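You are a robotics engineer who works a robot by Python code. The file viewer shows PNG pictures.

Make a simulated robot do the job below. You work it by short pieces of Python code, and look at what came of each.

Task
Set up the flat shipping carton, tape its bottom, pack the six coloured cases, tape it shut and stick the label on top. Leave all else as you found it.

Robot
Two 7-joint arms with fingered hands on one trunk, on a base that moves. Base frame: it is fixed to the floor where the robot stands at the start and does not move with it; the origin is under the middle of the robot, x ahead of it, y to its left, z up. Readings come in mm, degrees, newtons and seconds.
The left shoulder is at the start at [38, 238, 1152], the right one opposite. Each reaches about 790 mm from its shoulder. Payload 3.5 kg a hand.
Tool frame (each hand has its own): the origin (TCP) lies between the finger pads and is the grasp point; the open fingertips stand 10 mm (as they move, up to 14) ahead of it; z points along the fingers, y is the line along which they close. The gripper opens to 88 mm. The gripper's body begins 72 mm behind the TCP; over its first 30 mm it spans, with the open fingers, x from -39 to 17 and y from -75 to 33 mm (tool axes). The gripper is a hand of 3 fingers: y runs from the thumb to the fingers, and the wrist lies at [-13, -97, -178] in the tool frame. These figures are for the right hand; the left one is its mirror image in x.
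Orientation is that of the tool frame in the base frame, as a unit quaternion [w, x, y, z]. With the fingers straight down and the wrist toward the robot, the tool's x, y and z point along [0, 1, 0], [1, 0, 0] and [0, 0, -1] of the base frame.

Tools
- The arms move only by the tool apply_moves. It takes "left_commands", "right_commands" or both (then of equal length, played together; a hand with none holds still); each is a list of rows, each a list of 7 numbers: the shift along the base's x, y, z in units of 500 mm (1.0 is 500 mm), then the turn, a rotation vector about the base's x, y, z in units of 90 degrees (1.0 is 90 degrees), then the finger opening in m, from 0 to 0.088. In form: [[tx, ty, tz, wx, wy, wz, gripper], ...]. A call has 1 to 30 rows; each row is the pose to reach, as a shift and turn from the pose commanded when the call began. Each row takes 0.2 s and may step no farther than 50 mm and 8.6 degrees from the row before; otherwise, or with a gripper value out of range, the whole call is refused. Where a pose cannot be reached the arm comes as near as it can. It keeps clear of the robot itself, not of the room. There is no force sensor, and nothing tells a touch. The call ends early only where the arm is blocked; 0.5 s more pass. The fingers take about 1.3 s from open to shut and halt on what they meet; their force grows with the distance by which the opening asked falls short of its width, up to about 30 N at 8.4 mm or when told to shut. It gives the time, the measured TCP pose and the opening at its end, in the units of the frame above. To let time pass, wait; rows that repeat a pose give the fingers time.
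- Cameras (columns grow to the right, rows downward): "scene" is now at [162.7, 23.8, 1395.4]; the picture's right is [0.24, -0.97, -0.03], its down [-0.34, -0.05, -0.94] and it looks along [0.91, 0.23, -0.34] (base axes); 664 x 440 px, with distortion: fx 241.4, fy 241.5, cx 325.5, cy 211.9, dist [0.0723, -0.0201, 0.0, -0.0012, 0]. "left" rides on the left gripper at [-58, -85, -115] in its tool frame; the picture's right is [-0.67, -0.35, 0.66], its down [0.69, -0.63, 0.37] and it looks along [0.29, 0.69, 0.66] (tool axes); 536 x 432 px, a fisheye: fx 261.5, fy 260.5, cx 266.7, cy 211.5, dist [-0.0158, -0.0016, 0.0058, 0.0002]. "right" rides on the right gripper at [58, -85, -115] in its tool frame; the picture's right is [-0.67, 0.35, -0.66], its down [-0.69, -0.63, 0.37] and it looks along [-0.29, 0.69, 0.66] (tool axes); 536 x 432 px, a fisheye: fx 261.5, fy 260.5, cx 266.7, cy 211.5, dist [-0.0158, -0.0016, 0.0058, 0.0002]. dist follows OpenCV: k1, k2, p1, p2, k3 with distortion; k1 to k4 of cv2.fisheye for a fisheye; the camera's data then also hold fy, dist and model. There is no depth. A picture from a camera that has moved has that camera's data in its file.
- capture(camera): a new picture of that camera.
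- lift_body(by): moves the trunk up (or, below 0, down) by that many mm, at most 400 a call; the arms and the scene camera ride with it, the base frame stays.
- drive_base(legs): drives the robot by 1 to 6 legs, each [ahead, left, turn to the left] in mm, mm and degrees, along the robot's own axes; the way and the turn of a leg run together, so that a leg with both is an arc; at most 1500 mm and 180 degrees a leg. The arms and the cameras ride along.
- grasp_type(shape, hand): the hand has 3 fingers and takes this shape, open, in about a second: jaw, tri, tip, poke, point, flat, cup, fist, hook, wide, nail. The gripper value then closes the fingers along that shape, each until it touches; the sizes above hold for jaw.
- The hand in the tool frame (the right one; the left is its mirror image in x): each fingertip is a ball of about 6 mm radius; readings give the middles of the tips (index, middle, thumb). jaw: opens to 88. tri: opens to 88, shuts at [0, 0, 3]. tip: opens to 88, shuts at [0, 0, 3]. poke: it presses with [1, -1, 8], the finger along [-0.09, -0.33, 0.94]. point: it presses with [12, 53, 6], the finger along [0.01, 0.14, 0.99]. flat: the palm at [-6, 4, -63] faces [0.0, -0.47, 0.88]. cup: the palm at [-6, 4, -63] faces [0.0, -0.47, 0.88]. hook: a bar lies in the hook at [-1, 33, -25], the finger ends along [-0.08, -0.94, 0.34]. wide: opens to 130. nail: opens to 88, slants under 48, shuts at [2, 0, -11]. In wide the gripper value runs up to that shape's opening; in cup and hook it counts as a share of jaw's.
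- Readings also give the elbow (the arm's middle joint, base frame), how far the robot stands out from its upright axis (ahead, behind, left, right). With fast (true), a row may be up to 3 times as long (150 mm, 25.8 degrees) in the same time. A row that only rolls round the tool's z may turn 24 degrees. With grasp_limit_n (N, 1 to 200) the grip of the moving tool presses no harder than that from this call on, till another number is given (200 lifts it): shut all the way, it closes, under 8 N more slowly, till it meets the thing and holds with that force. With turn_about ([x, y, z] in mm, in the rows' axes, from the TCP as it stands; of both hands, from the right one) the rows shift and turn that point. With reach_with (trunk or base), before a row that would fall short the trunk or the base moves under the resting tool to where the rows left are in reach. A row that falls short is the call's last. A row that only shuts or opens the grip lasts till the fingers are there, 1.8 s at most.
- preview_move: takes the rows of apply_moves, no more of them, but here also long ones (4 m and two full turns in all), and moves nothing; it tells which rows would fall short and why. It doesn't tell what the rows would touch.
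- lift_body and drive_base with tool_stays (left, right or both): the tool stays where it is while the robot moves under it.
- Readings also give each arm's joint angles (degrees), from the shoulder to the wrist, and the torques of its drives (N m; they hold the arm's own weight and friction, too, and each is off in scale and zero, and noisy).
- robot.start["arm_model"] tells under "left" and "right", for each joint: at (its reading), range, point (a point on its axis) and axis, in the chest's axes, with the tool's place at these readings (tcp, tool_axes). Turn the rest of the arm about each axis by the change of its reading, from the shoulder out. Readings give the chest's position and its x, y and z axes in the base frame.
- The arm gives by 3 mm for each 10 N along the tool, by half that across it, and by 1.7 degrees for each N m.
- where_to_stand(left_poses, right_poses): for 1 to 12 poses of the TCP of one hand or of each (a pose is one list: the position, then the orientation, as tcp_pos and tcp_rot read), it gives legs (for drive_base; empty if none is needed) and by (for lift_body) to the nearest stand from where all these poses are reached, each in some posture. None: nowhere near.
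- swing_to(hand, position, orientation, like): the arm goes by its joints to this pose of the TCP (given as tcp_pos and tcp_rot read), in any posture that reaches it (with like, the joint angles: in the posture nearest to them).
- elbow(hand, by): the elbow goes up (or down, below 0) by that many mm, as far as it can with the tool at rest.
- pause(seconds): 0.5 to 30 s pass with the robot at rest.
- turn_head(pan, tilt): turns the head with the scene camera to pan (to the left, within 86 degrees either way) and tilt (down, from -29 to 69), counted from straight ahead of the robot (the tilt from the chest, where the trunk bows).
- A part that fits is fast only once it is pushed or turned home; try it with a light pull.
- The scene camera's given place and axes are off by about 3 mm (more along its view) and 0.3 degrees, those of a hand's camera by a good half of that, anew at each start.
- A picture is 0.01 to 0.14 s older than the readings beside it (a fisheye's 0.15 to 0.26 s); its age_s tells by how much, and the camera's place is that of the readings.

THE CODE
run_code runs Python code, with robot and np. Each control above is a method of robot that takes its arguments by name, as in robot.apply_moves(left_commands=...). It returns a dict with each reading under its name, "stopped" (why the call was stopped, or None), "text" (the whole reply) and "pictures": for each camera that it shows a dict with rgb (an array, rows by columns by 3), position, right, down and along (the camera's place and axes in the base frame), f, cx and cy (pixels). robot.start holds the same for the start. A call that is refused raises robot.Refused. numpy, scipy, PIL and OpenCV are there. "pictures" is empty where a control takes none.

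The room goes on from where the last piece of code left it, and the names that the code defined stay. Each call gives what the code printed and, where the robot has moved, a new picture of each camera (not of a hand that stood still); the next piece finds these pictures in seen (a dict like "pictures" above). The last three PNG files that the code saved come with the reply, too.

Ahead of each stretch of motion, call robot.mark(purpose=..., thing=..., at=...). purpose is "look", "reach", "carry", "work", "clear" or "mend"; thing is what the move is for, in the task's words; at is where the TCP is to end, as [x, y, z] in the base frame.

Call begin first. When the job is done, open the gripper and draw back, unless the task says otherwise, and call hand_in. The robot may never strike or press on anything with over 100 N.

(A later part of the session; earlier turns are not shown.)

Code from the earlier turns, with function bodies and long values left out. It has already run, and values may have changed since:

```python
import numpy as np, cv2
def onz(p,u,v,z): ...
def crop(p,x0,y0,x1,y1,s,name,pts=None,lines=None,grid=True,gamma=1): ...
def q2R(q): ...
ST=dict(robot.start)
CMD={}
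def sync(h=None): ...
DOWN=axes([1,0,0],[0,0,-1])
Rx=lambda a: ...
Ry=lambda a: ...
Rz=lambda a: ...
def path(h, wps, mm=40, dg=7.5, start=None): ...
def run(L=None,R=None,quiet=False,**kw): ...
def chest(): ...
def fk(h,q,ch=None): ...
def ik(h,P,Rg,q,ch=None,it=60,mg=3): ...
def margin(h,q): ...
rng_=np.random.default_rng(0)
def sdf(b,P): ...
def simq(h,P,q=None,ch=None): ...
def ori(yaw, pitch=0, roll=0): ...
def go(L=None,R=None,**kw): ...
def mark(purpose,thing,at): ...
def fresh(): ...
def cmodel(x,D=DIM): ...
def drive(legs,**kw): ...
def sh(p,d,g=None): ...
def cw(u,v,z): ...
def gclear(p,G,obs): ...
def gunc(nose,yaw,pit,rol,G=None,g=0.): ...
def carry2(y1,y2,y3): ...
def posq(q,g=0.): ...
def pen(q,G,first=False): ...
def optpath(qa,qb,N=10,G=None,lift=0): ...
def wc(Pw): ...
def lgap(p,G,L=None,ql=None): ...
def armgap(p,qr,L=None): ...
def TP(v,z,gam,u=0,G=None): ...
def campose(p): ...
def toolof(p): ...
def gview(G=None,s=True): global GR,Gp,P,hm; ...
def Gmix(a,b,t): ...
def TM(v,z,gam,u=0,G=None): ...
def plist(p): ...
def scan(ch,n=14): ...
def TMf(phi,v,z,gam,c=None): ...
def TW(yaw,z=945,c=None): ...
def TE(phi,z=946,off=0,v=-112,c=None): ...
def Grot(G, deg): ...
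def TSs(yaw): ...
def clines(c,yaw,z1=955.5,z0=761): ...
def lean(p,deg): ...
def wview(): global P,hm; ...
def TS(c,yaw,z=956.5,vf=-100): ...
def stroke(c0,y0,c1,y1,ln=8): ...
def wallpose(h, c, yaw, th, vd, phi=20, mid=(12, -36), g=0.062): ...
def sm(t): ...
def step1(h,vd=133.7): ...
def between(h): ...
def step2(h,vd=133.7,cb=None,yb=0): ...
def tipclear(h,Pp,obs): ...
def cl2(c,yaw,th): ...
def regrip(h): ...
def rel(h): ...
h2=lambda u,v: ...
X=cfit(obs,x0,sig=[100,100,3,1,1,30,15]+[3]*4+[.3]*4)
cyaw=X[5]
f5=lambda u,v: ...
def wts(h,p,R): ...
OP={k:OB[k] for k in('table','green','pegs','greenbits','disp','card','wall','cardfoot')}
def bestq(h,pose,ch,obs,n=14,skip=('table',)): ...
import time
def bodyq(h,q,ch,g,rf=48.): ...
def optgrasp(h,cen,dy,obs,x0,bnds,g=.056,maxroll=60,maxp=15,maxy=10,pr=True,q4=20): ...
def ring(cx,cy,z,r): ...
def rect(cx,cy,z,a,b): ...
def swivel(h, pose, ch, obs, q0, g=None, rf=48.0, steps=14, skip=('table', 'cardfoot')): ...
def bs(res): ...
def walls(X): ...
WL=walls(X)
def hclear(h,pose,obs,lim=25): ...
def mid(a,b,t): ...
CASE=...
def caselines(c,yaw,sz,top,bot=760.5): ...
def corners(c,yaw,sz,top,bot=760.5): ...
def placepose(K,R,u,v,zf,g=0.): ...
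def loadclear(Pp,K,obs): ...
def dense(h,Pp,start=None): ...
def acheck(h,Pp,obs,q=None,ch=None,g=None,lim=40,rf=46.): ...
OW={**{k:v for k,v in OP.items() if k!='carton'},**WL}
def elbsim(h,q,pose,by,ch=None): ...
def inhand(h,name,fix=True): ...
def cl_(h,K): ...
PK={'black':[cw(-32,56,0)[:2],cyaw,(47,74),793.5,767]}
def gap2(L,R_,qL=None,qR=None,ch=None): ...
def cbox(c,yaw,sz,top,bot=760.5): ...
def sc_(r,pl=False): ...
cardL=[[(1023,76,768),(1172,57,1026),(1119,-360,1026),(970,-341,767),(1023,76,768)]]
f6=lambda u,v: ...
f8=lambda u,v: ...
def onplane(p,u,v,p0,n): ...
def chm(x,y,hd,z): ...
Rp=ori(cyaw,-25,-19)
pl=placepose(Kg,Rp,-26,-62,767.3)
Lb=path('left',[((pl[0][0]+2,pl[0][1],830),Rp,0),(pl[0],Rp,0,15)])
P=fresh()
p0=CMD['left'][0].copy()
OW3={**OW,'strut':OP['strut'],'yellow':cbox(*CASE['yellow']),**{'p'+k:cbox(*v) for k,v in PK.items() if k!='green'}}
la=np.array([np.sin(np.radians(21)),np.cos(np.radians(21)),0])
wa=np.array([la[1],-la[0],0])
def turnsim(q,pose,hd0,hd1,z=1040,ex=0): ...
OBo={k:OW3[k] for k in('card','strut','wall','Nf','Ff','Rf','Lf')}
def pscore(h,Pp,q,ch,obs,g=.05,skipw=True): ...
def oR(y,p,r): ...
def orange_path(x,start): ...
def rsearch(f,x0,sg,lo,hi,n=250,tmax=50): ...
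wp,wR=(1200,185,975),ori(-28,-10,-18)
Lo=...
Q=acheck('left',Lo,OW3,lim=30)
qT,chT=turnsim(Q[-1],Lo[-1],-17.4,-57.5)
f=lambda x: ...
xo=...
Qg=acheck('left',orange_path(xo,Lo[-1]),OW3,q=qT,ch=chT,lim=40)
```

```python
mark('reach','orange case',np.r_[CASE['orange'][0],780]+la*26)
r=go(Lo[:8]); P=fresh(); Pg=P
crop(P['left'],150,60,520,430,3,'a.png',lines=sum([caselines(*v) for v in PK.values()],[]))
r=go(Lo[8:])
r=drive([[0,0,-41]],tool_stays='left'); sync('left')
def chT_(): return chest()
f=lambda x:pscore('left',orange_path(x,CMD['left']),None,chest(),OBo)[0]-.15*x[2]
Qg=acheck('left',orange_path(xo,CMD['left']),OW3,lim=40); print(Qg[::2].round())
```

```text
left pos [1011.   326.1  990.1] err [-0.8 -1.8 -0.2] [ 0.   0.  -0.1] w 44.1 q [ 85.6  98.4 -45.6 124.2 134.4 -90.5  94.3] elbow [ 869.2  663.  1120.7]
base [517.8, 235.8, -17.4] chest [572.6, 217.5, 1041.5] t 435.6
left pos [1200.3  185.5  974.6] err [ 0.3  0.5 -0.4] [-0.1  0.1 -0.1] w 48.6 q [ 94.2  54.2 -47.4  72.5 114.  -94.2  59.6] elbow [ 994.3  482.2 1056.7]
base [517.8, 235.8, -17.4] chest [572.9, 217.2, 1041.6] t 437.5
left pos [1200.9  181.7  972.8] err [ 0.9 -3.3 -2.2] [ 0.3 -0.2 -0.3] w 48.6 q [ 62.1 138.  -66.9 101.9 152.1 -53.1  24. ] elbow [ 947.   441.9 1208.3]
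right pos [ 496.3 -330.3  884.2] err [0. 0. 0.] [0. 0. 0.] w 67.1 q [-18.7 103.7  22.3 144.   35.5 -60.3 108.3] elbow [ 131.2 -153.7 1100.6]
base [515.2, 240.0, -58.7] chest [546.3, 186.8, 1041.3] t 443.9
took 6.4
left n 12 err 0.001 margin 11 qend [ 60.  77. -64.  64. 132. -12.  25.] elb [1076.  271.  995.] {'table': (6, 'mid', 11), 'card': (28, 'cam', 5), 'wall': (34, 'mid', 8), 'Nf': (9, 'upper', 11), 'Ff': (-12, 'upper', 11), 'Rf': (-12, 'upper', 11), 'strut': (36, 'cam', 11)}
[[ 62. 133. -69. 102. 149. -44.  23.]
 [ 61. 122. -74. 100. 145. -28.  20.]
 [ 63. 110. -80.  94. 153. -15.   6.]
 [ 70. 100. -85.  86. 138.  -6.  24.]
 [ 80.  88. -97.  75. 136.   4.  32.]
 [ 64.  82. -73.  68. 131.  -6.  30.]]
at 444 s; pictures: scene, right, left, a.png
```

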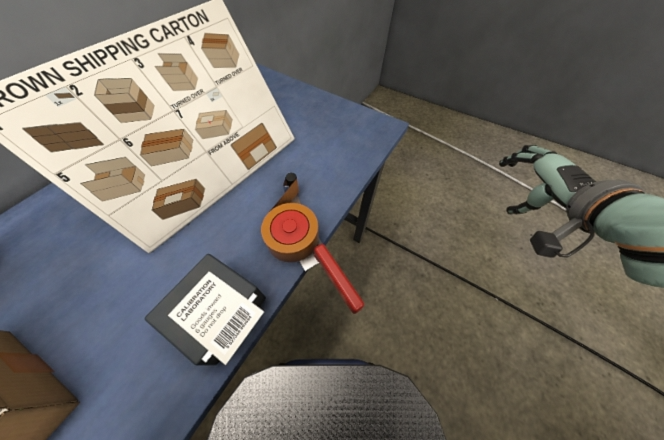

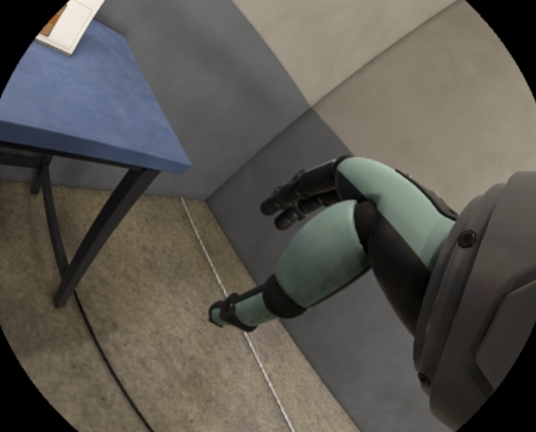

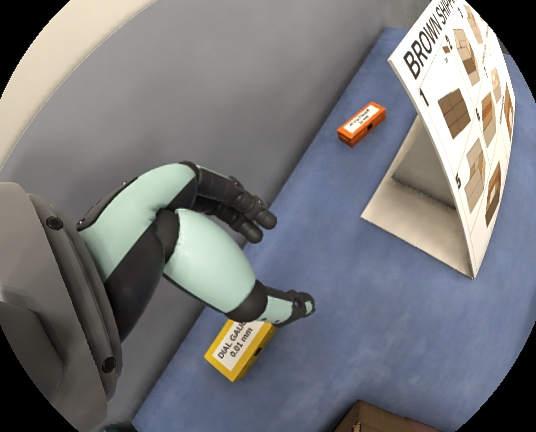

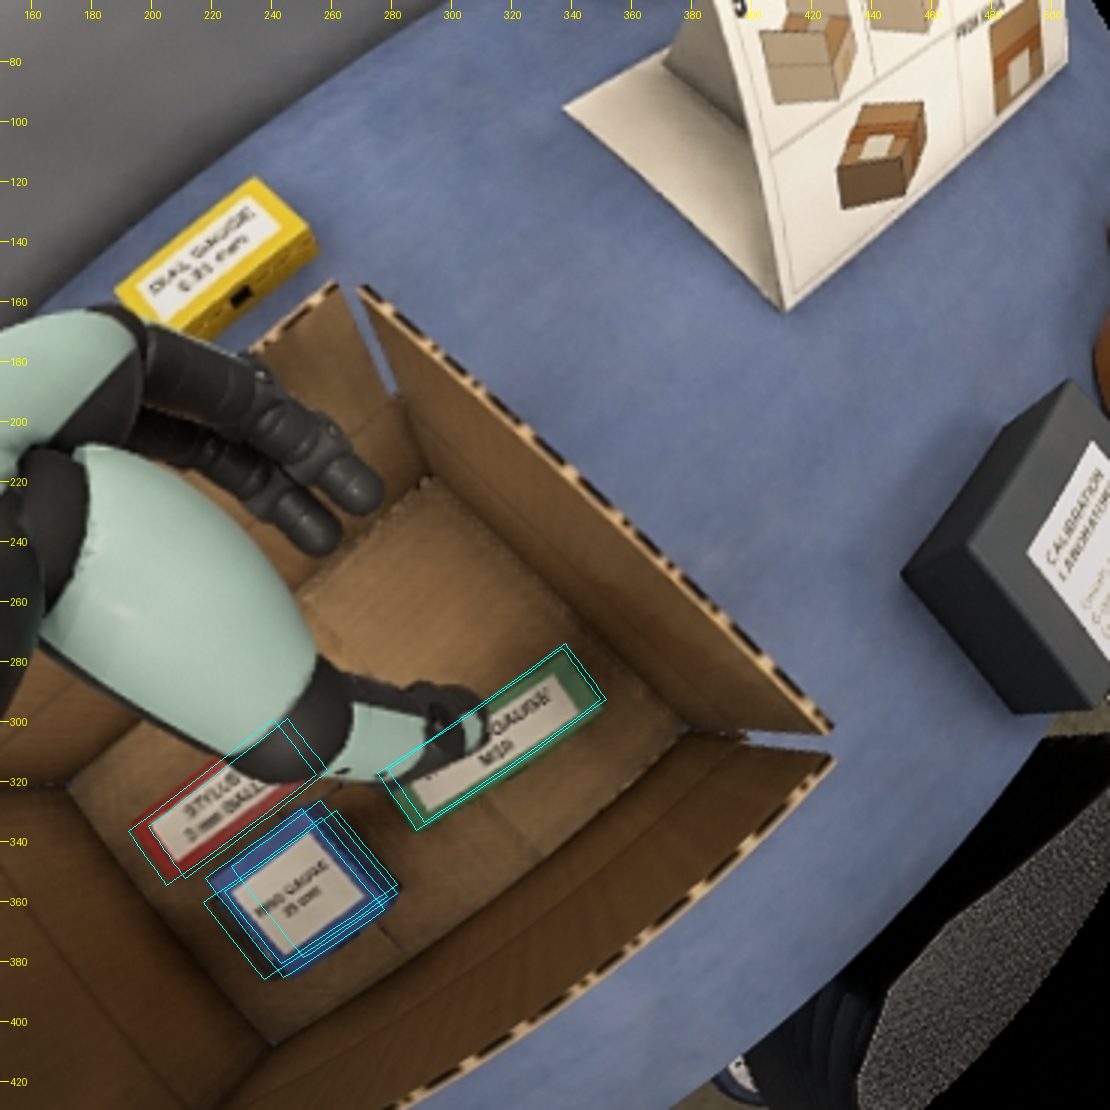

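```python
def jcheck(h,q0,q1,obs,g=.05,ch=None,lim=40):
    ch=ch or chest(); b_={}; Xs=[]
    for i,x in enumerate(np.linspace(q0,q1,20)):
        p,_,B,r,tag=bodyq(h,x,ch,g,46.); Xs.append(p)
        for n,b in obs.items():
            d=sdf(b,B)-r; j=d.argmin()
            if n not in b_ or d[j]<b_[n][0]: b_[n]=(d[j],tag[j],i)
    print('joint',{n:(round(v[0]),v[1],v[2]) for n,v in b_.items() if v[0]<lim},np.array(Xs)[::4].round().tolist())
OW4={**OW3,'orange':cbox(*CASE['orange'])}
Ro_=oR(-21,-2,-48); og=np.r_[CASE['orange'][0],780]+la*24+wa*2; pre=[og+la*30+[0,0,32],Ro_,.05]
for a in swivel('left',pre,chest(),OW3,[92,76,-118,64,65,15,103],steps=8): print(a)
La=path('left',[((1275,125,880),oR(-24,-8,-28),.05)])
Q=acheck('left',La,OW3); 
```

```text
(33, 'card', 'fore', 3, array([ 107.,   76., -144.,   64.,   59.,   27.,  117.]), array([1071.,  215., 1099.]))
(33, 'card', 'fore', 3, array([ 107.,   76., -144.,   64.,   59.,   27.,  117.]), array([1071.,  215., 1099.]))
(33, 'card', 'fore', 3, array([ 107.,   76., -144.,   64.,   59.,   27.,  117.]), array([1071.,  215., 1099.]))
(33, 'card', 'fore', 3, array([ 107.,   76., -144.,   64.,   59.,   27.,  117.]), array([1071.,  215., 1099.]))
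(33, 'card', 'fore', 3, array([ 107.,   76., -144.,   64.,   59.,   27.,  117.]), array([1071.,  215., 1099.]))
(33, 'card', 'fore', 3, array([ 107.,   76., -144.,   64.,   59.,   27.,  117.]), array([1071.,  215., 1099.]))
(33, 'card', 'fore', 3, array([ 107.,   76., -144.,   64.,   59.,   27.,  117.]), array([1071.,  215., 1099.]))
(33, 'card', 'fore', 4, array([ 106.,   77., -143.,   64.,   58.,   26.,  118.]), array([1071.,  217., 1098.]))
(34, 'wall', 'palm', 11, array([ 103.,   79., -136.,   65.,   51.,   23.,  122.]), array([1074.,  227., 1093.]))
(33, 'wall', 'palm', 18, array([ 100.,   80., -129.,   65.,   43.,   21.,  127.]), array([1075.,  236., 1087.]))
(33, 'wall', 'palm', 24, array([  97.,   82., -123.,   65.,   36.,   19.,  133.]), array([1076.,  243., 1081.]))
(33, 'wall', 'palm', 30, array([  93.,   83., -117.,   65.,   28.,   18.,  139.]), array([1077.,  249., 1076.]))
(33, 'wall', 'palm', 27, array([  90.,   83., -112.,   65.,   20.,   17.,  145.]), array([1078.,  254., 1070.]))
(33, 'wall', 'palm', 21, array([  87.,   84., -106.,   65.,   12.,   16.,  151.]), array([1078.,  259., 1065.]))
(33, 'wall', 'palm', 14, array([  84.,   84., -101.,   65.,    4.,   16.,  158.]), array([1079.,  263., 1060.]))
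(33, 'wall', 'palm', 8, array([ 81.,  84., -96.,  65.,  -4.,  16., 164.]), array([1079.,  267., 1055.]))
(33, 'wall', 'palm', 3, array([ 78.,  84., -92.,  65., -11.,  16., 169.]), array([1079.,  270., 1051.]))
left n 4 err 0.0 margin 13 qend [ 60. 117. -73.  86. 151. -37.  21.] elb [1025.  398. 1143.] {}
at 444 s; pictures: none, as the robot has not moved
```

```python
qpre,e=ik('left',pre[0],pre[1],[97,82,-123,65,36,19,133]); print(qpre.round(),e)
jcheck('left',np.array(ST['left_joint angles']),qpre,OW4)
jcheck('left',Q[-1],qpre,OW4)
Ld=path('left',[(og,Ro_,.05,16)],start=pre)
for q0 in([97,82,-123,65,36,19,133],[103,79,-136,65,51,23,122]):
    qq,e=ik('left',pre[0],pre[1],q0); Qd=acheck('left',Ld,OW3,q=qq,lim=40); print(Qd.round())
print((og+Ro_.apply([[-5,31,3],[9.5,31,3],[0,-31,2]])).round(1))
```

```text
[  97.   82. -123.   65.   36.   19.  133.] 6.571691335497537e-05
joint {'table': (35, 'mid', 19), 'wall': (-20, 'mid', 12), 'orange': (15, 'mid', 19)} [[1197.0, 184.0, 976.0], [1281.0, 173.0, 918.0], [1338.0, 135.0, 871.0], [1358.0, 65.0, 842.0], [1335.0, -21.0, 824.0]]
joint {'table': (35, 'mid', 19), 'wall': (-20, 'mid', 11), 'orange': (15, 'mid', 19)} [[1275.0, 125.0, 880.0], [1322.0, 116.0, 838.0], [1351.0, 81.0, 817.0], [1355.0, 24.0, 813.0], [1328.0, -40.0, 814.0]]
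left n 3 err 0.0 margin 26 qend [  90.   76. -116.   61.   41.   16.  129.] elb [1077.  222. 1054.] {'table': (3, 'mid', 2), 'card': (27, 'fore', 2), 'wall': (37, 'palm', 0)}
[[  94.   80. -121.   64.   38.   18.  131.]
 [  92.   78. -118.   63.   39.   17.  130.]
 [  90.   76. -116.   61.   41.   16.  129.]]
left n 3 err 0.0 margin 13 qend [  96.   74. -129.   61.   57.   21.  118.] elb [1074.  206. 1066.] {'table': (3, 'mid', 2), 'card': (20, 'fore', 2), 'wall': (37, 'palm', 0)}
[[ 101.   77. -134.   64.   53.   23.  121.]
 [  99.   76. -131.   62.   55.   22.  119.]
 [  96.   74. -129.   61.   57.   21.  118.]]
[[1311.4 -123.6  780.6]
 [1314.6 -114.4  769.9]
 [1255.   -97.6  779.7]]
at 444 s; pictures: none, as the robot has not moved
```

```python
t0=time.time(); ch=chest()
for hd in(-21,-13):
  for pt in(-2,-9):
    for roll in(-34,-40,-46):
        R=oR(hd,pt,roll); g_=np.r_[CASE['orange'][0],780]+la*28+wa*2
        r=swivel('left',[g_,R,.05],ch,{k:OBo[k] for k in OBo if k!='wall'},[65,75,-70,60,120,-30,45],steps=7,rf=46.)
        r=[a for a in r or[] if a[4][5]<-8 and 0<a[4][4]<155]
        print(hd,pt,roll,max(r,key=lambda a:a[0]) if r else None)
print(time.time()-t0)
```

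```text
-21 -2 -34 (15, 'card', 'fore', 58, array([ 73.,  78., -78.,  64., 106., -24.,  58.]), array([1079.,  247., 1025.]))
-21 -2 -40 (25, 'Ff', 'upper', 36, array([ 76.,  79., -85.,  63., 128., -16.,  39.]), array([1079.,  248., 1030.]))
-21 -2 -46 (10, 'Ff', 'upper', 17, array([ 70.,  78., -79.,  62., 147., -15.,  19.]), array([1078.,  256., 1017.]))
-21 -9 -34 (15, 'card', 'fore', 46, array([ 73.,  75., -72.,  56., 118., -36.,  51.]), array([1077.,  234., 1016.]))
-21 -9 -40 (25, 'card', 'fore', 27, array([ 76.,  76., -83.,  57., 137., -28.,  38.]), array([1078.,  236., 1025.]))
-21 -9 -46 (19, 'Ff', 'upper', 12, array([ 74.,  77., -83.,  56., 152., -25.,  25.]), array([1078.,  242., 1020.]))
-13 -2 -34 (5, 'card', 'fore', 67, array([ 70.,  78., -71.,  69.,  80., -29.,  88.]), array([1078.,  254., 1020.]))
-13 -2 -40 (15, 'card', 'fore', 65, array([ 74.,  80., -82.,  69.,  81., -17.,  89.]), array([1079.,  256., 1031.]))
-13 -2 -46 (9, 'Ff', 'upper', 67, array([ 68.,  80., -75.,  69.,  82., -12.,  86.]), array([1078.,  266., 1017.]))
-13 -9 -34 (8, 'Rf', 'upper', 61, array([ 68.,  76., -64.,  63.,  97., -38.,  75.]), array([1077.,  245., 1009.]))
-13 -9 -40 (16, 'card', 'fore', 56, array([ 74.,  78., -80.,  64., 108., -25.,  69.]), array([1079.,  247., 1028.]))
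-13 -9 -46 (25, 'card', 'fore', 37, array([ 78.,  79., -90.,  64., 127., -14.,  53.]), array([1079.,  247., 1036.]))
1.1106693744659424
at 444 s; pictures: none, as the robot has not moved
```

```python
def orange_path(x,start):
    Ro_=oR(-21,x[0],x[1]); og=np.r_[CASE['orange'][0],782]+la*x[2]+wa*2
    return path('left',[(x[3:6],oR(*x[6:9]),.05),(og+la*x[9]+[0,0,32],oR(-21+x[10],x[0]+x[12],x[1]+x[11]),.05),(og,Ro_,.05,22)],start=start)
def f(x):
    s,Q=pscore('left',orange_path(x,CMD['left']),None,chest(),OBo); return s-max(0,Q[:,5].max()+20)*2
xo=rsearch(f,[-7,-41,26, 1275,110,870,-24,-10,-25, 35,0,0,0],[1,2,1,15,15,15,8,5,8,8,4,4,3],[-8,-46,24,1230,40,820,-60,-30,-60,15,-10,-10,-10],[-4,-37,27,1320,170,950,0,15,-5,60,10,10,5],n=500)
Lg=orange_path(xo,CMD['left']); Qg=acheck('left',Lg,OW4,lim=40); print(Qg.round())
```

```text
best 20.4 iters 499 [-7.0, -39.0, 26.0, 1271.0, 118.0, 878.0, -13.0, -7.0, -38.0, 28.0, 1.0, -7.0, 1.0]
left n 12 err 0.0 margin 8 qend [ 75.  77. -80.  59. 129. -26.  42.] elb [1078.  240. 1025.] {'table': (3, 'mid', 11), 'card': (23, 'fore', 11), 'wall': (32, 'palm', 9), 'Nf': (25, 'upper', 9), 'Ff': (21, 'upper', 10), 'Rf': (22, 'upper', 10), 'orange': (6, 'thumb', 11)}
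[[ 62. 133. -70. 100. 151. -45.  25.]
 [ 62. 129. -74.  98. 151. -37.  25.]
 [ 62. 124. -77.  96. 152. -29.  24.]
 [ 64. 119. -82.  93. 156. -21.  22.]
 [ 62. 114. -78.  91. 151. -20.  27.]
 [ 62. 109. -75.  87. 144. -20.  32.]
 [ 63. 103. -74.  83. 140. -21.  36.]
 [ 65.  97. -74.  78. 137. -21.  38.]
 [ 67.  90. -73.  71. 137. -23.  37.]
 [ 68.  83. -71.  64. 138. -25.  35.]
 [ 72.  80. -76.  62. 133. -25.  39.]
 [ 75.  77. -80.  59. 129. -26.  42.]]
at 444 s; pictures: none, as the robot has not moved
```

```python
r=go(Lg[:7]); Qg=acheck('left',Lg[7:],OW4,lim=40); print(Qg.round())
s,_=pscore('left',Lg[7:],None,chest(),OBo); print(s)
if s>12:
    r=go(Lg[7:10]); Qg=acheck('left',Lg[10:],OW4,lim=40)
P=fresh(); crop(P['left'],200,100,500,400,4,'a.png',lines=caselines(*CASE['orange'])+cardL)
```

```text
left pos [1281.6   19.9  844.9] err [-1.7  0.4 -1. ] [ 0.1 -0.2 -0.1] w 48.8 q [ 69.4 104.4 -80.8  84.8 141.  -19.4  34.8] elbow [1057.7  358.2 1098.6]
base [515.3, 240.0, -58.7] chest [547.2, 185.9, 1040.9] t 445.8
left n 5 err 0.0 margin 21 qend [ 78.  77. -87.  59. 134. -24.  39.] elb [1079.  237. 1033.] {'table': (3, 'mid', 4), 'card': (21, 'fore', 4), 'wall': (32, 'palm', 2), 'Nf': (28, 'upper', 2), 'Ff': (28, 'upper', 3), 'Rf': (30, 'upper', 3), 'orange': (6, 'thumb', 4)}
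[[ 70.  97. -80.  78. 141. -20.  35.]
 [ 71.  91. -79.  72. 141. -21.  34.]
 [ 71.  84. -77.  64. 143. -23.  32.]
 [ 75.  81. -82.  62. 138. -24.  36.]
 [ 78.  77. -87.  59. 134. -24.  39.]]
21.077464064032302
left pos [1296.1  -78.4  815.5] err [0.9 1.  1.5] [0.1 0.1 0.2] w 48.8 q [ 71.   85.3 -76.3  66.2 140.1 -22.6  34.5] elbow [1078.1  282.4 1040.4]
base [515.3, 240.0, -58.7] chest [546.8, 185.9, 1041.0] t 447.6
left n 2 err 0.0 margin 28 qend [ 77.  77. -85.  59. 132. -25.  40.] elb [1079.  238. 1030.] {'table': (3, 'mid', 1), 'card': (22, 'fore', 1), 'wall': (37, 'palm', 0), 'Nf': (28, 'upper', 0), 'Ff': (26, 'upper', 0), 'Rf': (27, 'upper', 0), 'orange': (6, 'thumb', 1)}
at 448 s; pictures: scene, left, a.png
```

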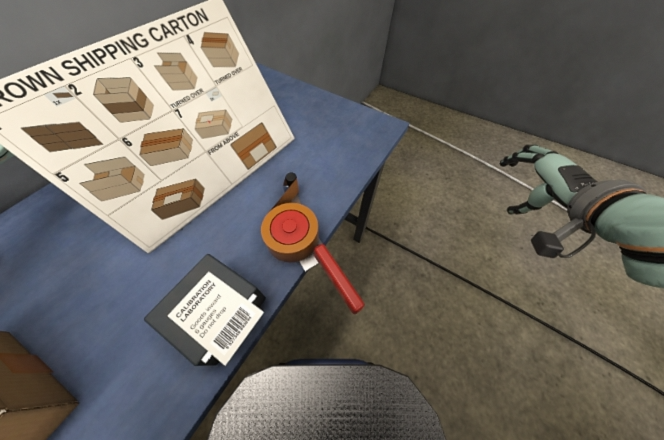

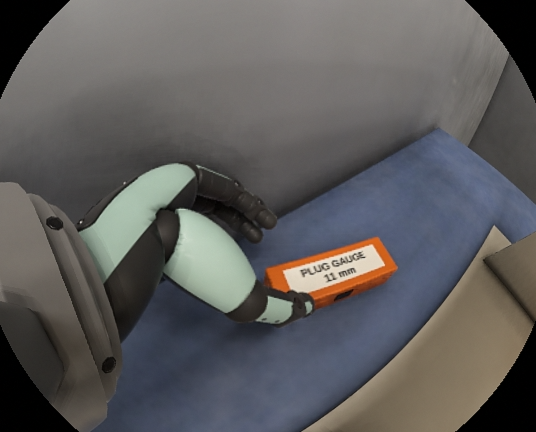

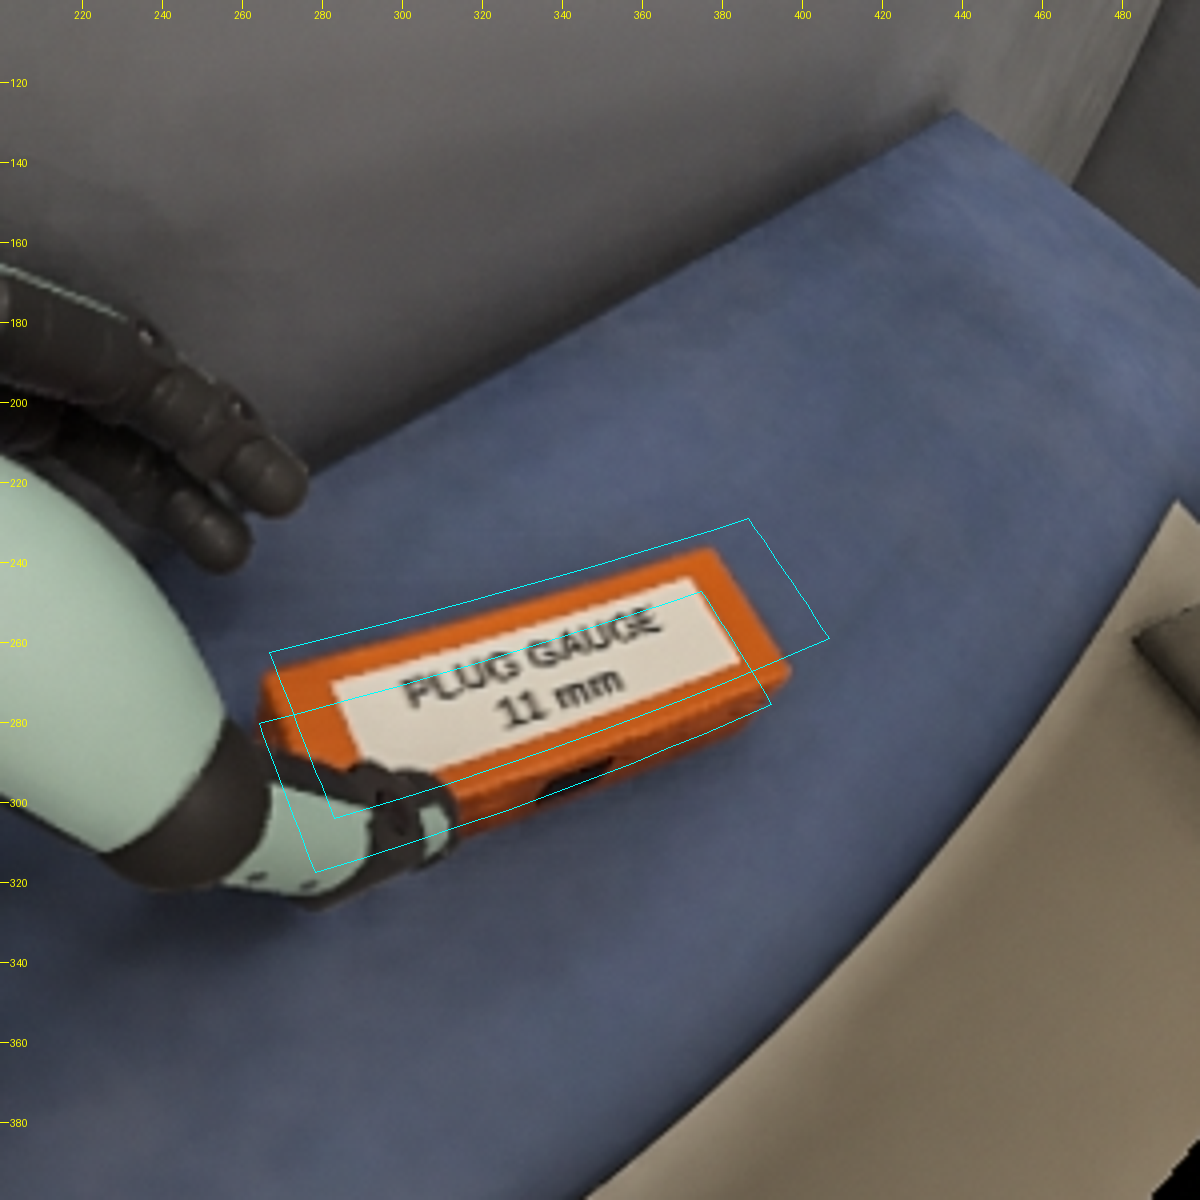

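```python
fin=sh(Lg[-1],[-1,0,-2.5])
r=go(path('left',[(fin[0],fin[1],.05,15)]))
r=run([sh(CMD['left'],0,0.0)],grasp_limit_n=22); print(ST['left_fingertips'])
P=fresh(); Po=P; crop(P['left'],200,100,500,400,4,'a.png',lines=caselines(*CASE['orange'])+cardL)
```

```text
left pos [1283.3 -103.9  779.8] err [-0.8  1.8  0.3] [ 0.1  0.4 -0.1] w 48.8 q [ 78.8  78.7 -87.8  61.9 133.4 -23.1  39.9] elbow [1078.7  242.4 1034.4]
base [515.3, 240.0, -58.7] chest [546.9, 186.3, 1041.3] t 448.5
left pos [1283.5 -103.9  779.9] err [-0.6  1.8  0.4] [ 0.1  0.4 -0.1] w 30.0 q [ 78.9  78.8 -87.8  61.9 133.3 -23.1  40. ] elbow [1078.7  242.4 1034.4]
base [515.3, 240.0, -58.7] chest [547.0, 186.5, 1041.2] t 449.8
[[-5.1, 18.4, 2.8], [9.3, 19.9, 3.2], [-0.5, -22.8, 2.0]]
at 450 s; pictures: scene, left, a.png
```

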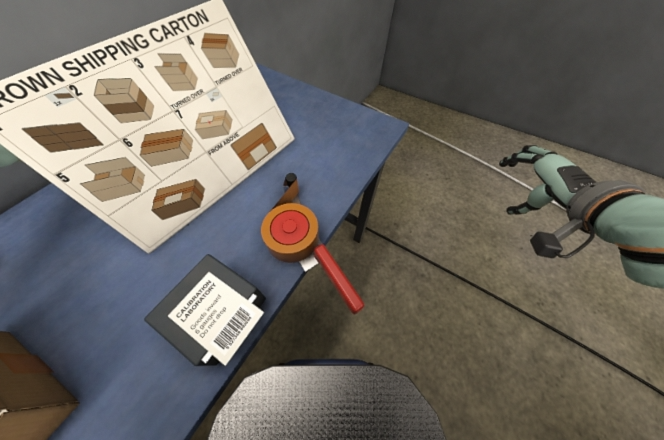

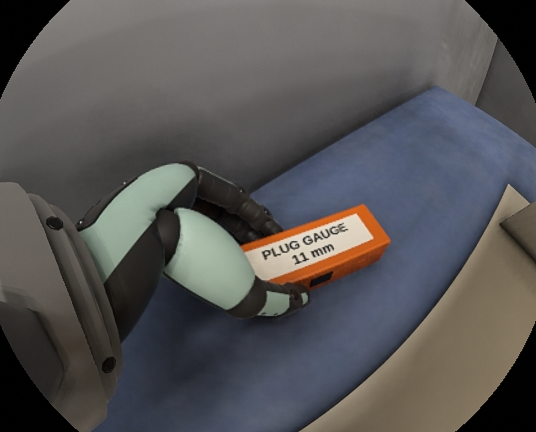

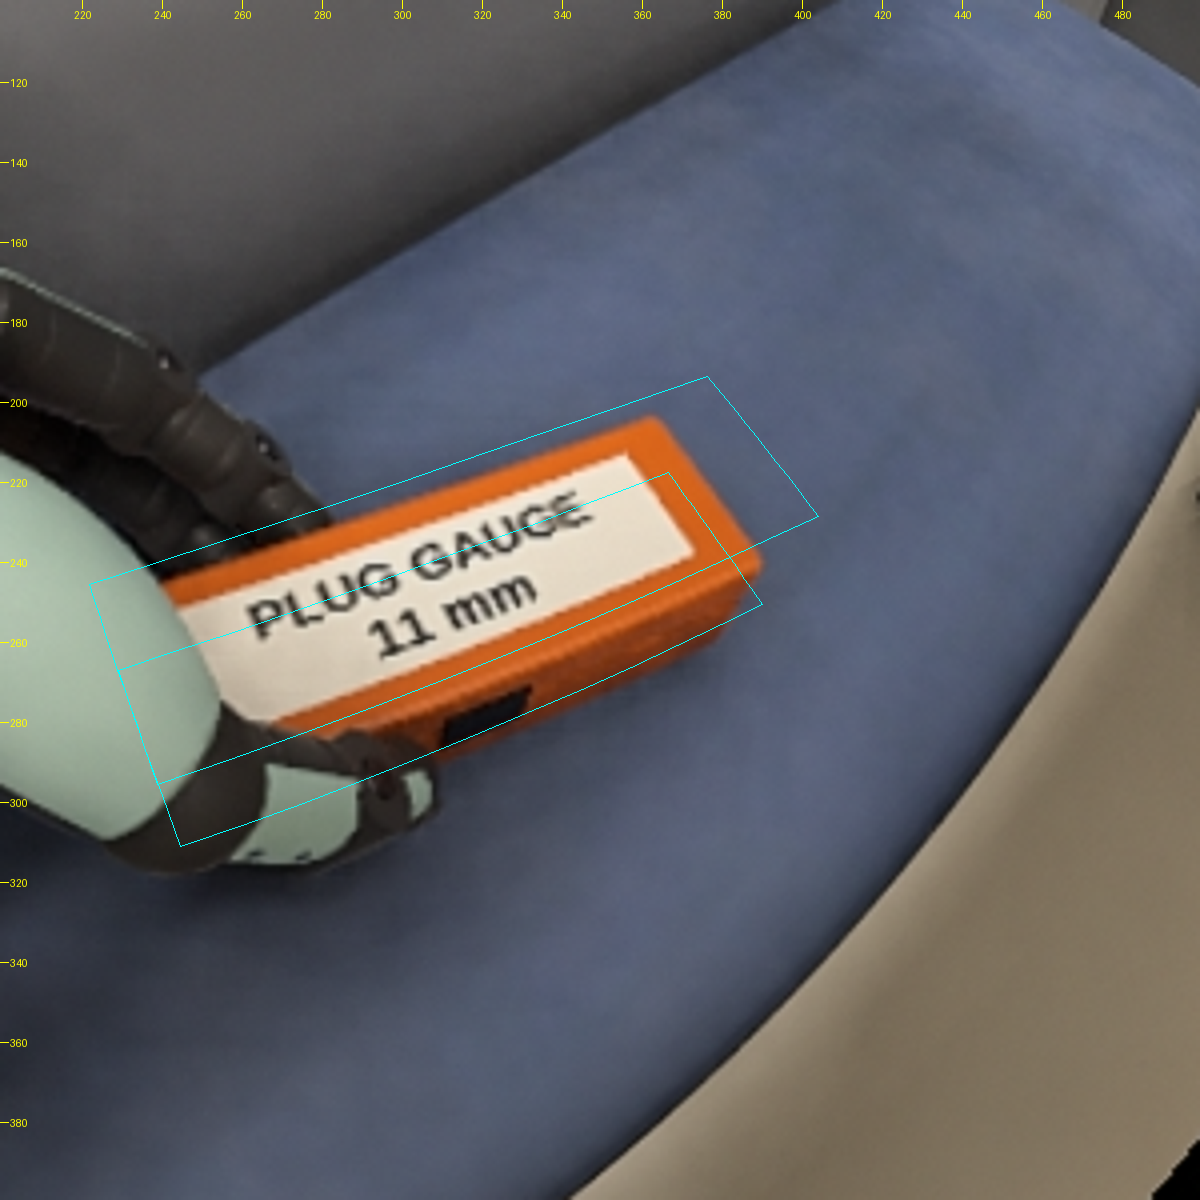

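```python
b=onz(P['left'],377.5,260,760.5); print(b.round(1))
for z in(784,786,788): print(z,onz(P['left'],390,240,z).round(1),onz(P['left'],363.5,203,z).round(1))
c=b+la*50+wa*15.5; CASE['orange']=[(c[0],c[1]),-21,(31,100),786.5]
def inhandm(h,name):
    p,R=np.array(ST[h+'_tcp_pos']),q2R(ST[h+'_tcp_rot']); return R.inv().apply(corners(*CASE[name])-p)
Ko=inhandm('left','orange'); print(c.round(),Ko.mean(0))
p0=CMD['left'][0].copy(); Ro_=CMD['left'][1]
Lo=[sh(p,0,0.) for p in Lg[:-2][::-1]]; Lo=path('left',[(p0+la*8+[0,0,14],Ro_,0)])+Lo[:-1]+path('left',[((1190,185,988),oR(-26,-12,-22),0)],start=Lo[-2])
Q=acheck('left',Lo,OW3,g=.032); print(Q[::2].round()); print(loadclear(Lo[1:],Ko,OW3))
q,ch=turnsim(Q[-1],Lo[-1],-58.7,-18)
OW5={**OW,**{'p'+k:cbox(*v) for k,v in PK.items()}}
for pt,rl in((-12,-27),(-14,-24)):
    Rp=oR(cyaw,pt,rl); Rf=oR(cyaw,-7,-39); pl=placepose(Ko,Rf,28,-62,767.3); pl[1]=Rp; print(wc(pl[0]))
    Lp=path('left',[((1090,290,1020),oR(-10,pt,rl),0),((pl[0][0]-2,pl[0][1],995),Rp,0),((pl[0][0],pl[0][1],830),Rp,0),(pl[0],Rp,0,15)],start=Lo[-1])
    Qp=acheck('left',Lp,OW5,q=q,ch=ch,g=.038); print(loadclear(Lp,Ko,WL))
```

```text
[1241.7 -160.9  760.5]
784 [1241.9 -162.7  784. ] [1272.6 -175.2  784. ]
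786 [1241.7 -161.   786. ] [1271.9 -173.4  786. ]
788 [1241.5 -159.4  788. ] [1271.3 -171.5  788. ]
[1274. -120.  760.] [-9.8 -2.2 16.7]
left n 13 err 0.001 margin 8 qend [ 66. 139. -68. 103. 152. -57.  33.] elb [ 940.  451. 1208.] {'table': (16, 'mid', 0), 'card': (24, 'fore', 0), 'wall': (32, 'palm', 1), 'Nf': (29, 'upper', 1), 'Ff': (29, 'upper', 1), 'Rf': (32, 'upper', 1)}
[[ 79.  79. -87.  61. 134. -25.  40.]
 [ 71.  91. -80.  72. 142. -21.  33.]
 [ 70. 103. -81.  83. 142. -20.  34.]
 [ 67. 114. -82.  91. 149. -20.  28.]
 [ 66. 124. -80.  96. 149. -29.  27.]
 [ 66. 132. -74. 100. 149. -44.  30.]
 [ 66. 139. -68. 103. 152. -57.  33.]]
{'table': 30}
turn [  91.   53.  -39.   75.  113. -102.   71.] 0.002 [ 999.  480. 1044.]
[ 31.1 -43.8 787. ]
left n 15 err 0.001 margin 10 qend [ 36.  98. -39. 132.  70. -47. 105.] elb [ 849.  687. 1061.] {'table': (8, 'mid', 14), 'Nf': (-9, 'fore', 14), 'Fw': (4, 'index', 11), 'Ff': (4, 'index', 10), 'Lf': (-7, 'fore', 14), 'pred': (36, 'mid', 14), 'pblue': (24, 'thumb', 14), 'pgreen': (9, 'thumb', 14)}
{'Ff': 33, 'Rw': 14, 'Rf': 14}
[ 31.1 -43.8 787. ]
left n 15 err 0.002 margin 11 qend [ 41.  97. -42. 131.  76. -52. 103.] elb [ 856.  683. 1058.] {'table': (8, 'mid', 14), 'Nf': (-2, 'fore', 14), 'Fw': (3, 'index', 11), 'Ff': (3, 'index', 11), 'Lf': (-2, 'fore', 14), 'pred': (37, 'mid', 14), 'pblue': (28, 'thumb', 14), 'pgreen': (9, 'thumb', 14)}
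{'Ff': 31, 'Rw': 14, 'Rf': 14}
at 450 s; pictures: none, as the robot has not moved
```

```python
mark('carry','orange case',cw(31,-44,787))
r=go(Lo[:7]); acheck('left',Lo[7:],OW3,g=.032); print(ST['left_fingertips'])
r=go(Lo[7:])
r=drive([[0,0,40.3]],tool_stays='left'); sync('left'); print(ST['left_fingertips'])
P=fresh(); crop(P['left'],150,100,450,400,4,'a.png',lines=cl_('left',Ko))
Rp=oR(cyaw,-13,-22); Rf=oR(cyaw,-7,-39); pl=placepose(Ko,Rf,27,-62,767.3); pl[1]=Rp; print(wc(pl[0]))
Lp=path('left',[((1090,290,1022),oR(-10,-13,-22),0),((pl[0][0]-2,pl[0][1],1000),Rp,0),((pl[0][0],pl[0][1],830),Rp,0),(pl[0],Rp,0,15)])
for by in(0,50,90):
    q=elbsim('left',ST['left_joint angles'],CMD['left'],by) if by else None
    Qp=acheck('left',Lp,OW5,q=q,g=.038)
```

```text
left pos [1271.5   85.5  868.3] err [-3.9  0.1  1.1] [-0.3  0.3 -0.1] w 26.1 q [ 65.  115.6 -80.1  92.6 148.6 -19.8  28.5] elbow [1029.1  398.4 1134.7]
base [515.2, 240.0, -58.7] chest [548.0, 187.0, 1041.9] t 451.7
left n 6 err 0.0 margin 7 qend [ 64. 140. -67. 103. 153. -56.  32.] elb [ 940.  449. 1212.] {}
[[-5.1, 18.4, 2.8], [9.5, 20.2, 3.2], [-0.7, -22.7, 2.3]]
left pos [1190.2  186.7  988.9] err [0.2 1.7 0.9] [ 0.1  0.2 -0. ] w 25.7 q [ 77.7 138.2 -73.2 103.2 146.  -62.5  40.2] elbow [ 942.8  468.  1185.6]
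base [515.2, 240.0, -58.7] chest [547.6, 187.3, 1041.8] t 453.4
left pos [1188.9  185.8  989. ] err [-1.1  0.8  1. ] [-0.   0.1  0.3] w 25.5 q [ 97.3  59.9 -53.3  76.7 118.9 -91.6  68.2] elbow [ 994.3  498.1 1077.1]
right pos [ 866.3 -209.9  884.8] err [0. 0. 0.] [0. 0. 0.] w 67.1 q [-18.7 103.3  22.5 144.3  35.8 -60.6 107.9] elbow [ 471.4 -309.7 1095.9]
base [518.4, 230.8, -18.5] chest [572.9, 216.6, 1040.0] t 459.4
took 6.0
[[-5.1, 18.4, 2.8], [9.0, 18.6, 2.7], [0.7, -21.5, 2.0]]
[ 30.1 -43.8 787. ]
left n 15 err 0.002 margin 9 qend [ 64. 100. -68. 133.  71. -49. 107.] elb [ 864.  672. 1086.] {'table': (8, 'mid', 14), 'Nf': (4, 'fore', 14), 'Fw': (4, 'index', 11), 'Ff': (4, 'index', 10), 'Lf': (10, 'fore', 14), 'pred': (37, 'mid', 14), 'pblue': (29, 'thumb', 14), 'pgreen': (8, 'thumb', 14)}
left n 15 err 0.0 margin 9 qend [  93.  101. -101.  133.   65.  -43.  110.] elb [ 872.  661. 1110.] {'table': (8, 'mid', 14), 'Nf': (8, 'fore', 14), 'Fw': (4, 'index', 11), 'Ff': (4, 'index', 10), 'Lf': (18, 'fore', 14), 'pred': (37, 'mid', 14), 'pblue': (29, 'thumb', 14), 'pgreen': (8, 'thumb', 14)}
left n 15 err 0.0 margin 9 qend [ 118.   98. -130.  132.   60.  -38.  114.] elb [ 879.  649. 1132.] {'table': (8, 'mid', 14), 'Nf': (9, 'wrist', 14), 'Fw': (4, 'index', 11), 'Ff': (4, 'index', 10), 'Lf': (25, 'fore', 14), 'pred': (37, 'mid', 14), 'pblue': (29, 'thumb', 14), 'pgreen': (8, 'thumb', 14)}
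at 459 s; pictures: scene, right, left, a.png
```

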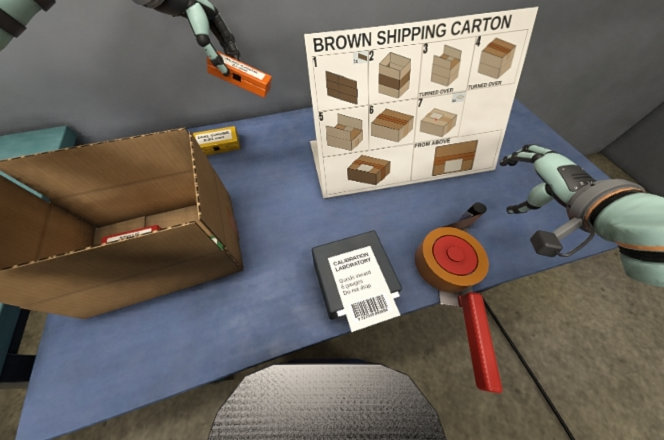

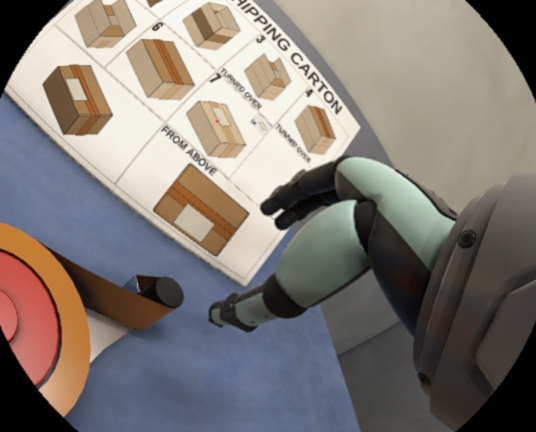

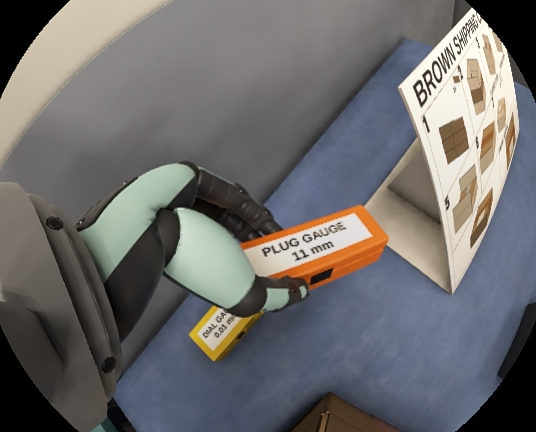

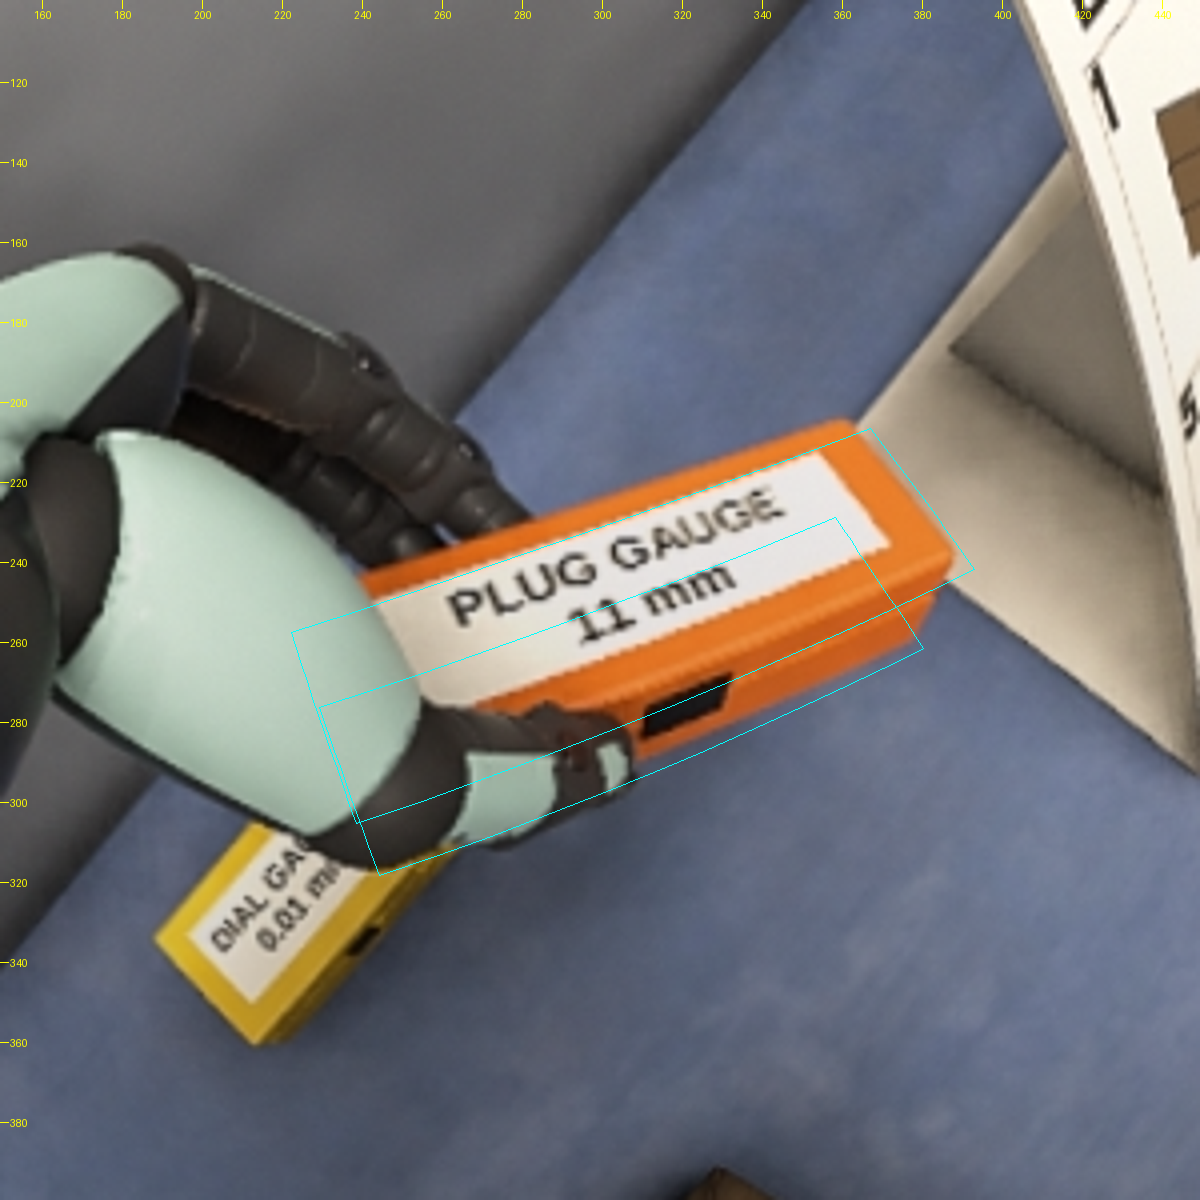

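```python
pl[0]=pl[0]+[-1.5,0,0]
La=path('left',[((1090,290,1022),oR(-10,-13,-22),0),((pl[0][0]-2,pl[0][1],1000),Rp,0),((pl[0][0]-1,pl[0][1],900),Rp,0)])
r=go(La)
Lb=path('left',[((pl[0][0],pl[0][1],820),Rp,0),(pl[0],Rp,0,9)]); acheck('left',Lb,OW5,g=.038)
P=fresh(); crop(P['left'],150,60,520,430,3,'a.png',lines=cl_('left',Ko)+sum([caselines(*v) for v in PK.values()],[])+cmodel(X)[1])
```

```text
left pos [1031.7  359.8  901.2] err [-1.7  1.5  1.2] [ 0.   0.2 -0. ] w 25.6 q [ 75.2 110.5 -57.9 135.3 102.2 -60.   96.8] elbow [ 824.9  680.5 1133.2]
base [518.4, 230.8, -18.5] chest [569.1, 217.6, 1040.4] t 461.7
left n 7 err 0.001 margin 9 qend [ 62. 100. -67. 132.  71. -49. 107.] elb [ 862.  672. 1084.] {'table': (8, 'mid', 6), 'Nf': (3, 'fore', 6), 'Fw': (6, 'index', 2), 'Ff': (6, 'index', 1), 'Lf': (10, 'fore', 6), 'pred': (36, 'mid', 6), 'pblue': (29, 'thumb', 6), 'pgreen': (7, 'thumb', 6)}
at 462 s; pictures: scene, left, a.png
```

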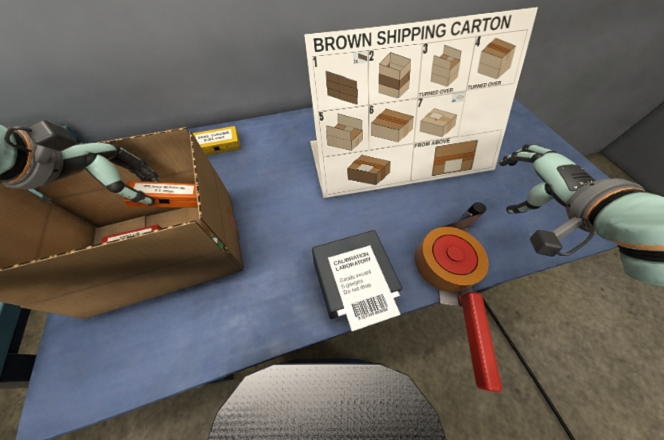

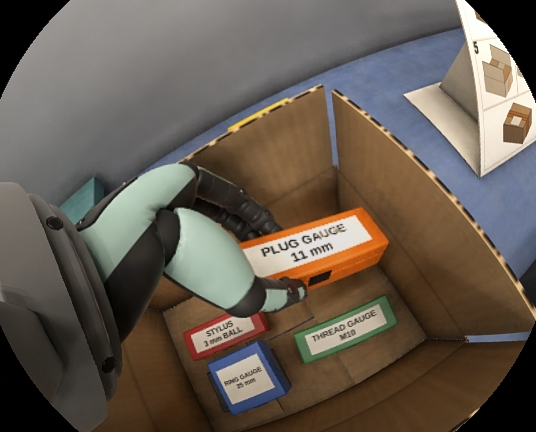

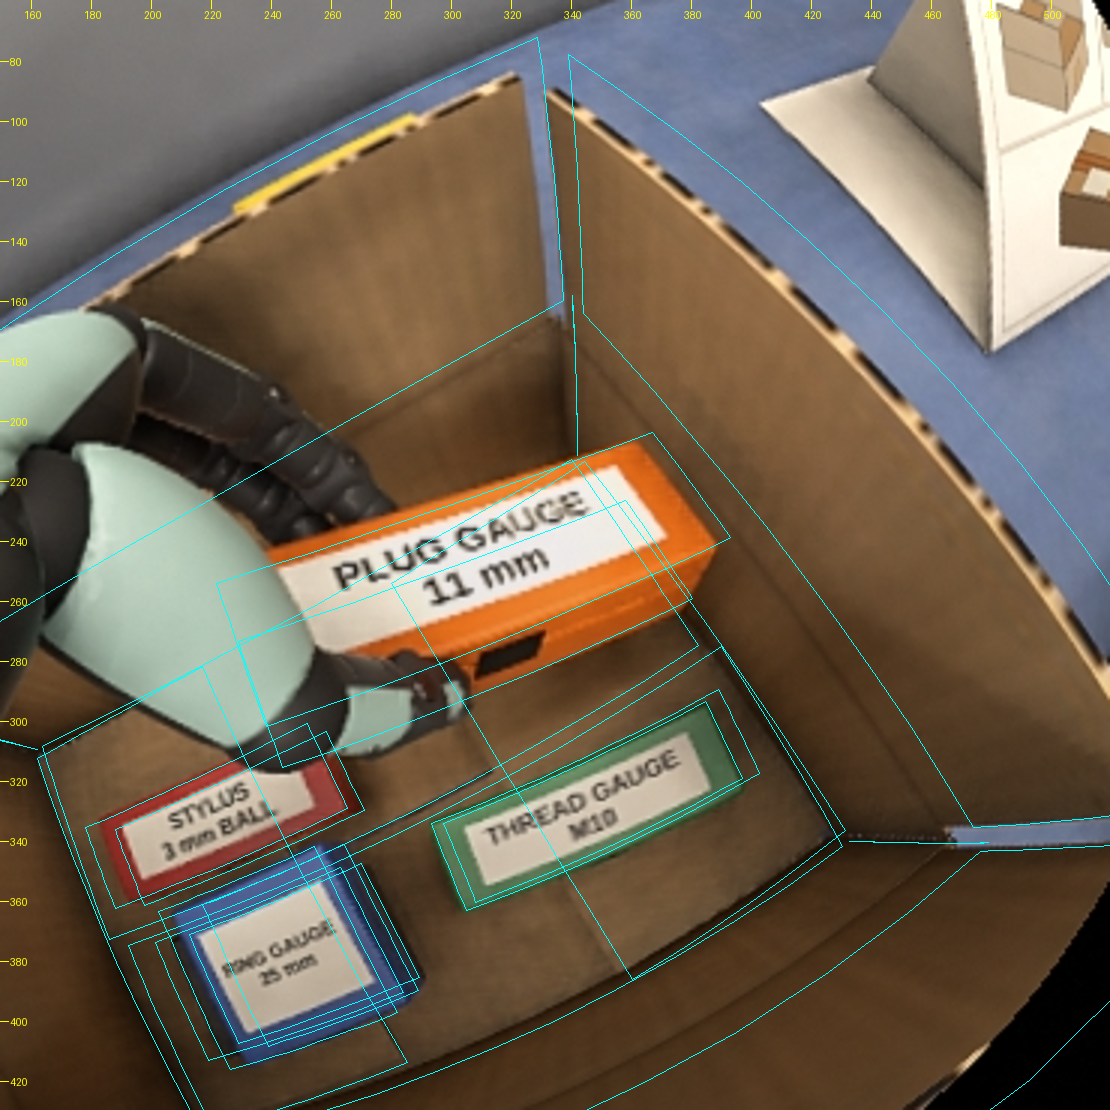

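```python
pl[0]=pl[0]+[1,-1,-1]
Lb=path('left',[((pl[0][0],pl[0][1],820),Rp,0),(pl[0],Rp,0,9)])
r=go(Lb,grasp_limit_n=12); print(ST['left_fingertips'])
r=run([sh(CMD['left'],[0,0,-.5],.040)]); print(ST['left_fingertips'])
PK['orange']=[cw(27,-62,0)[:2],cyaw,(31,100),793,767]
P=fresh(); crop(P['left'],150,60,520,430,3,'a.png',lines=sum([caselines(*v) for v in PK.values()],[])+cmodel(X)[1])
```

```text
left pos [1036.   357.7  788.4] err [0.6 0.4 2.4] [-0.1  0.1  0.2] w 27.4 q [ 61.1 100.4 -64.7 133.1  71.4 -49.3 106.9] elbow [ 861.1  673.5 1089.7]
base [518.4, 230.8, -18.5] chest [570.0, 216.9, 1040.8] t 463.5
[[-5.1, 18.4, 2.8], [9.0, 18.6, 2.7], [1.3, -22.9, 2.7]]
left pos [1035.9  357.5  786.6] err [0.5 0.2 1.1] [0.1 0.  0.1] w 40.0 q [ 61.  100.2 -64.8 133.1  71.2 -49.5 107.1] elbow [ 862.3  677.3 1085.2]
base [518.4, 230.8, -18.5] chest [571.8, 218.7, 1039.3] t 464.9
[[-5.2, 26.0, 2.2], [10.7, 26.5, 2.9], [-0.1, -26.9, 2.8]]
at 465 s; pictures: scene, left, a.png
```

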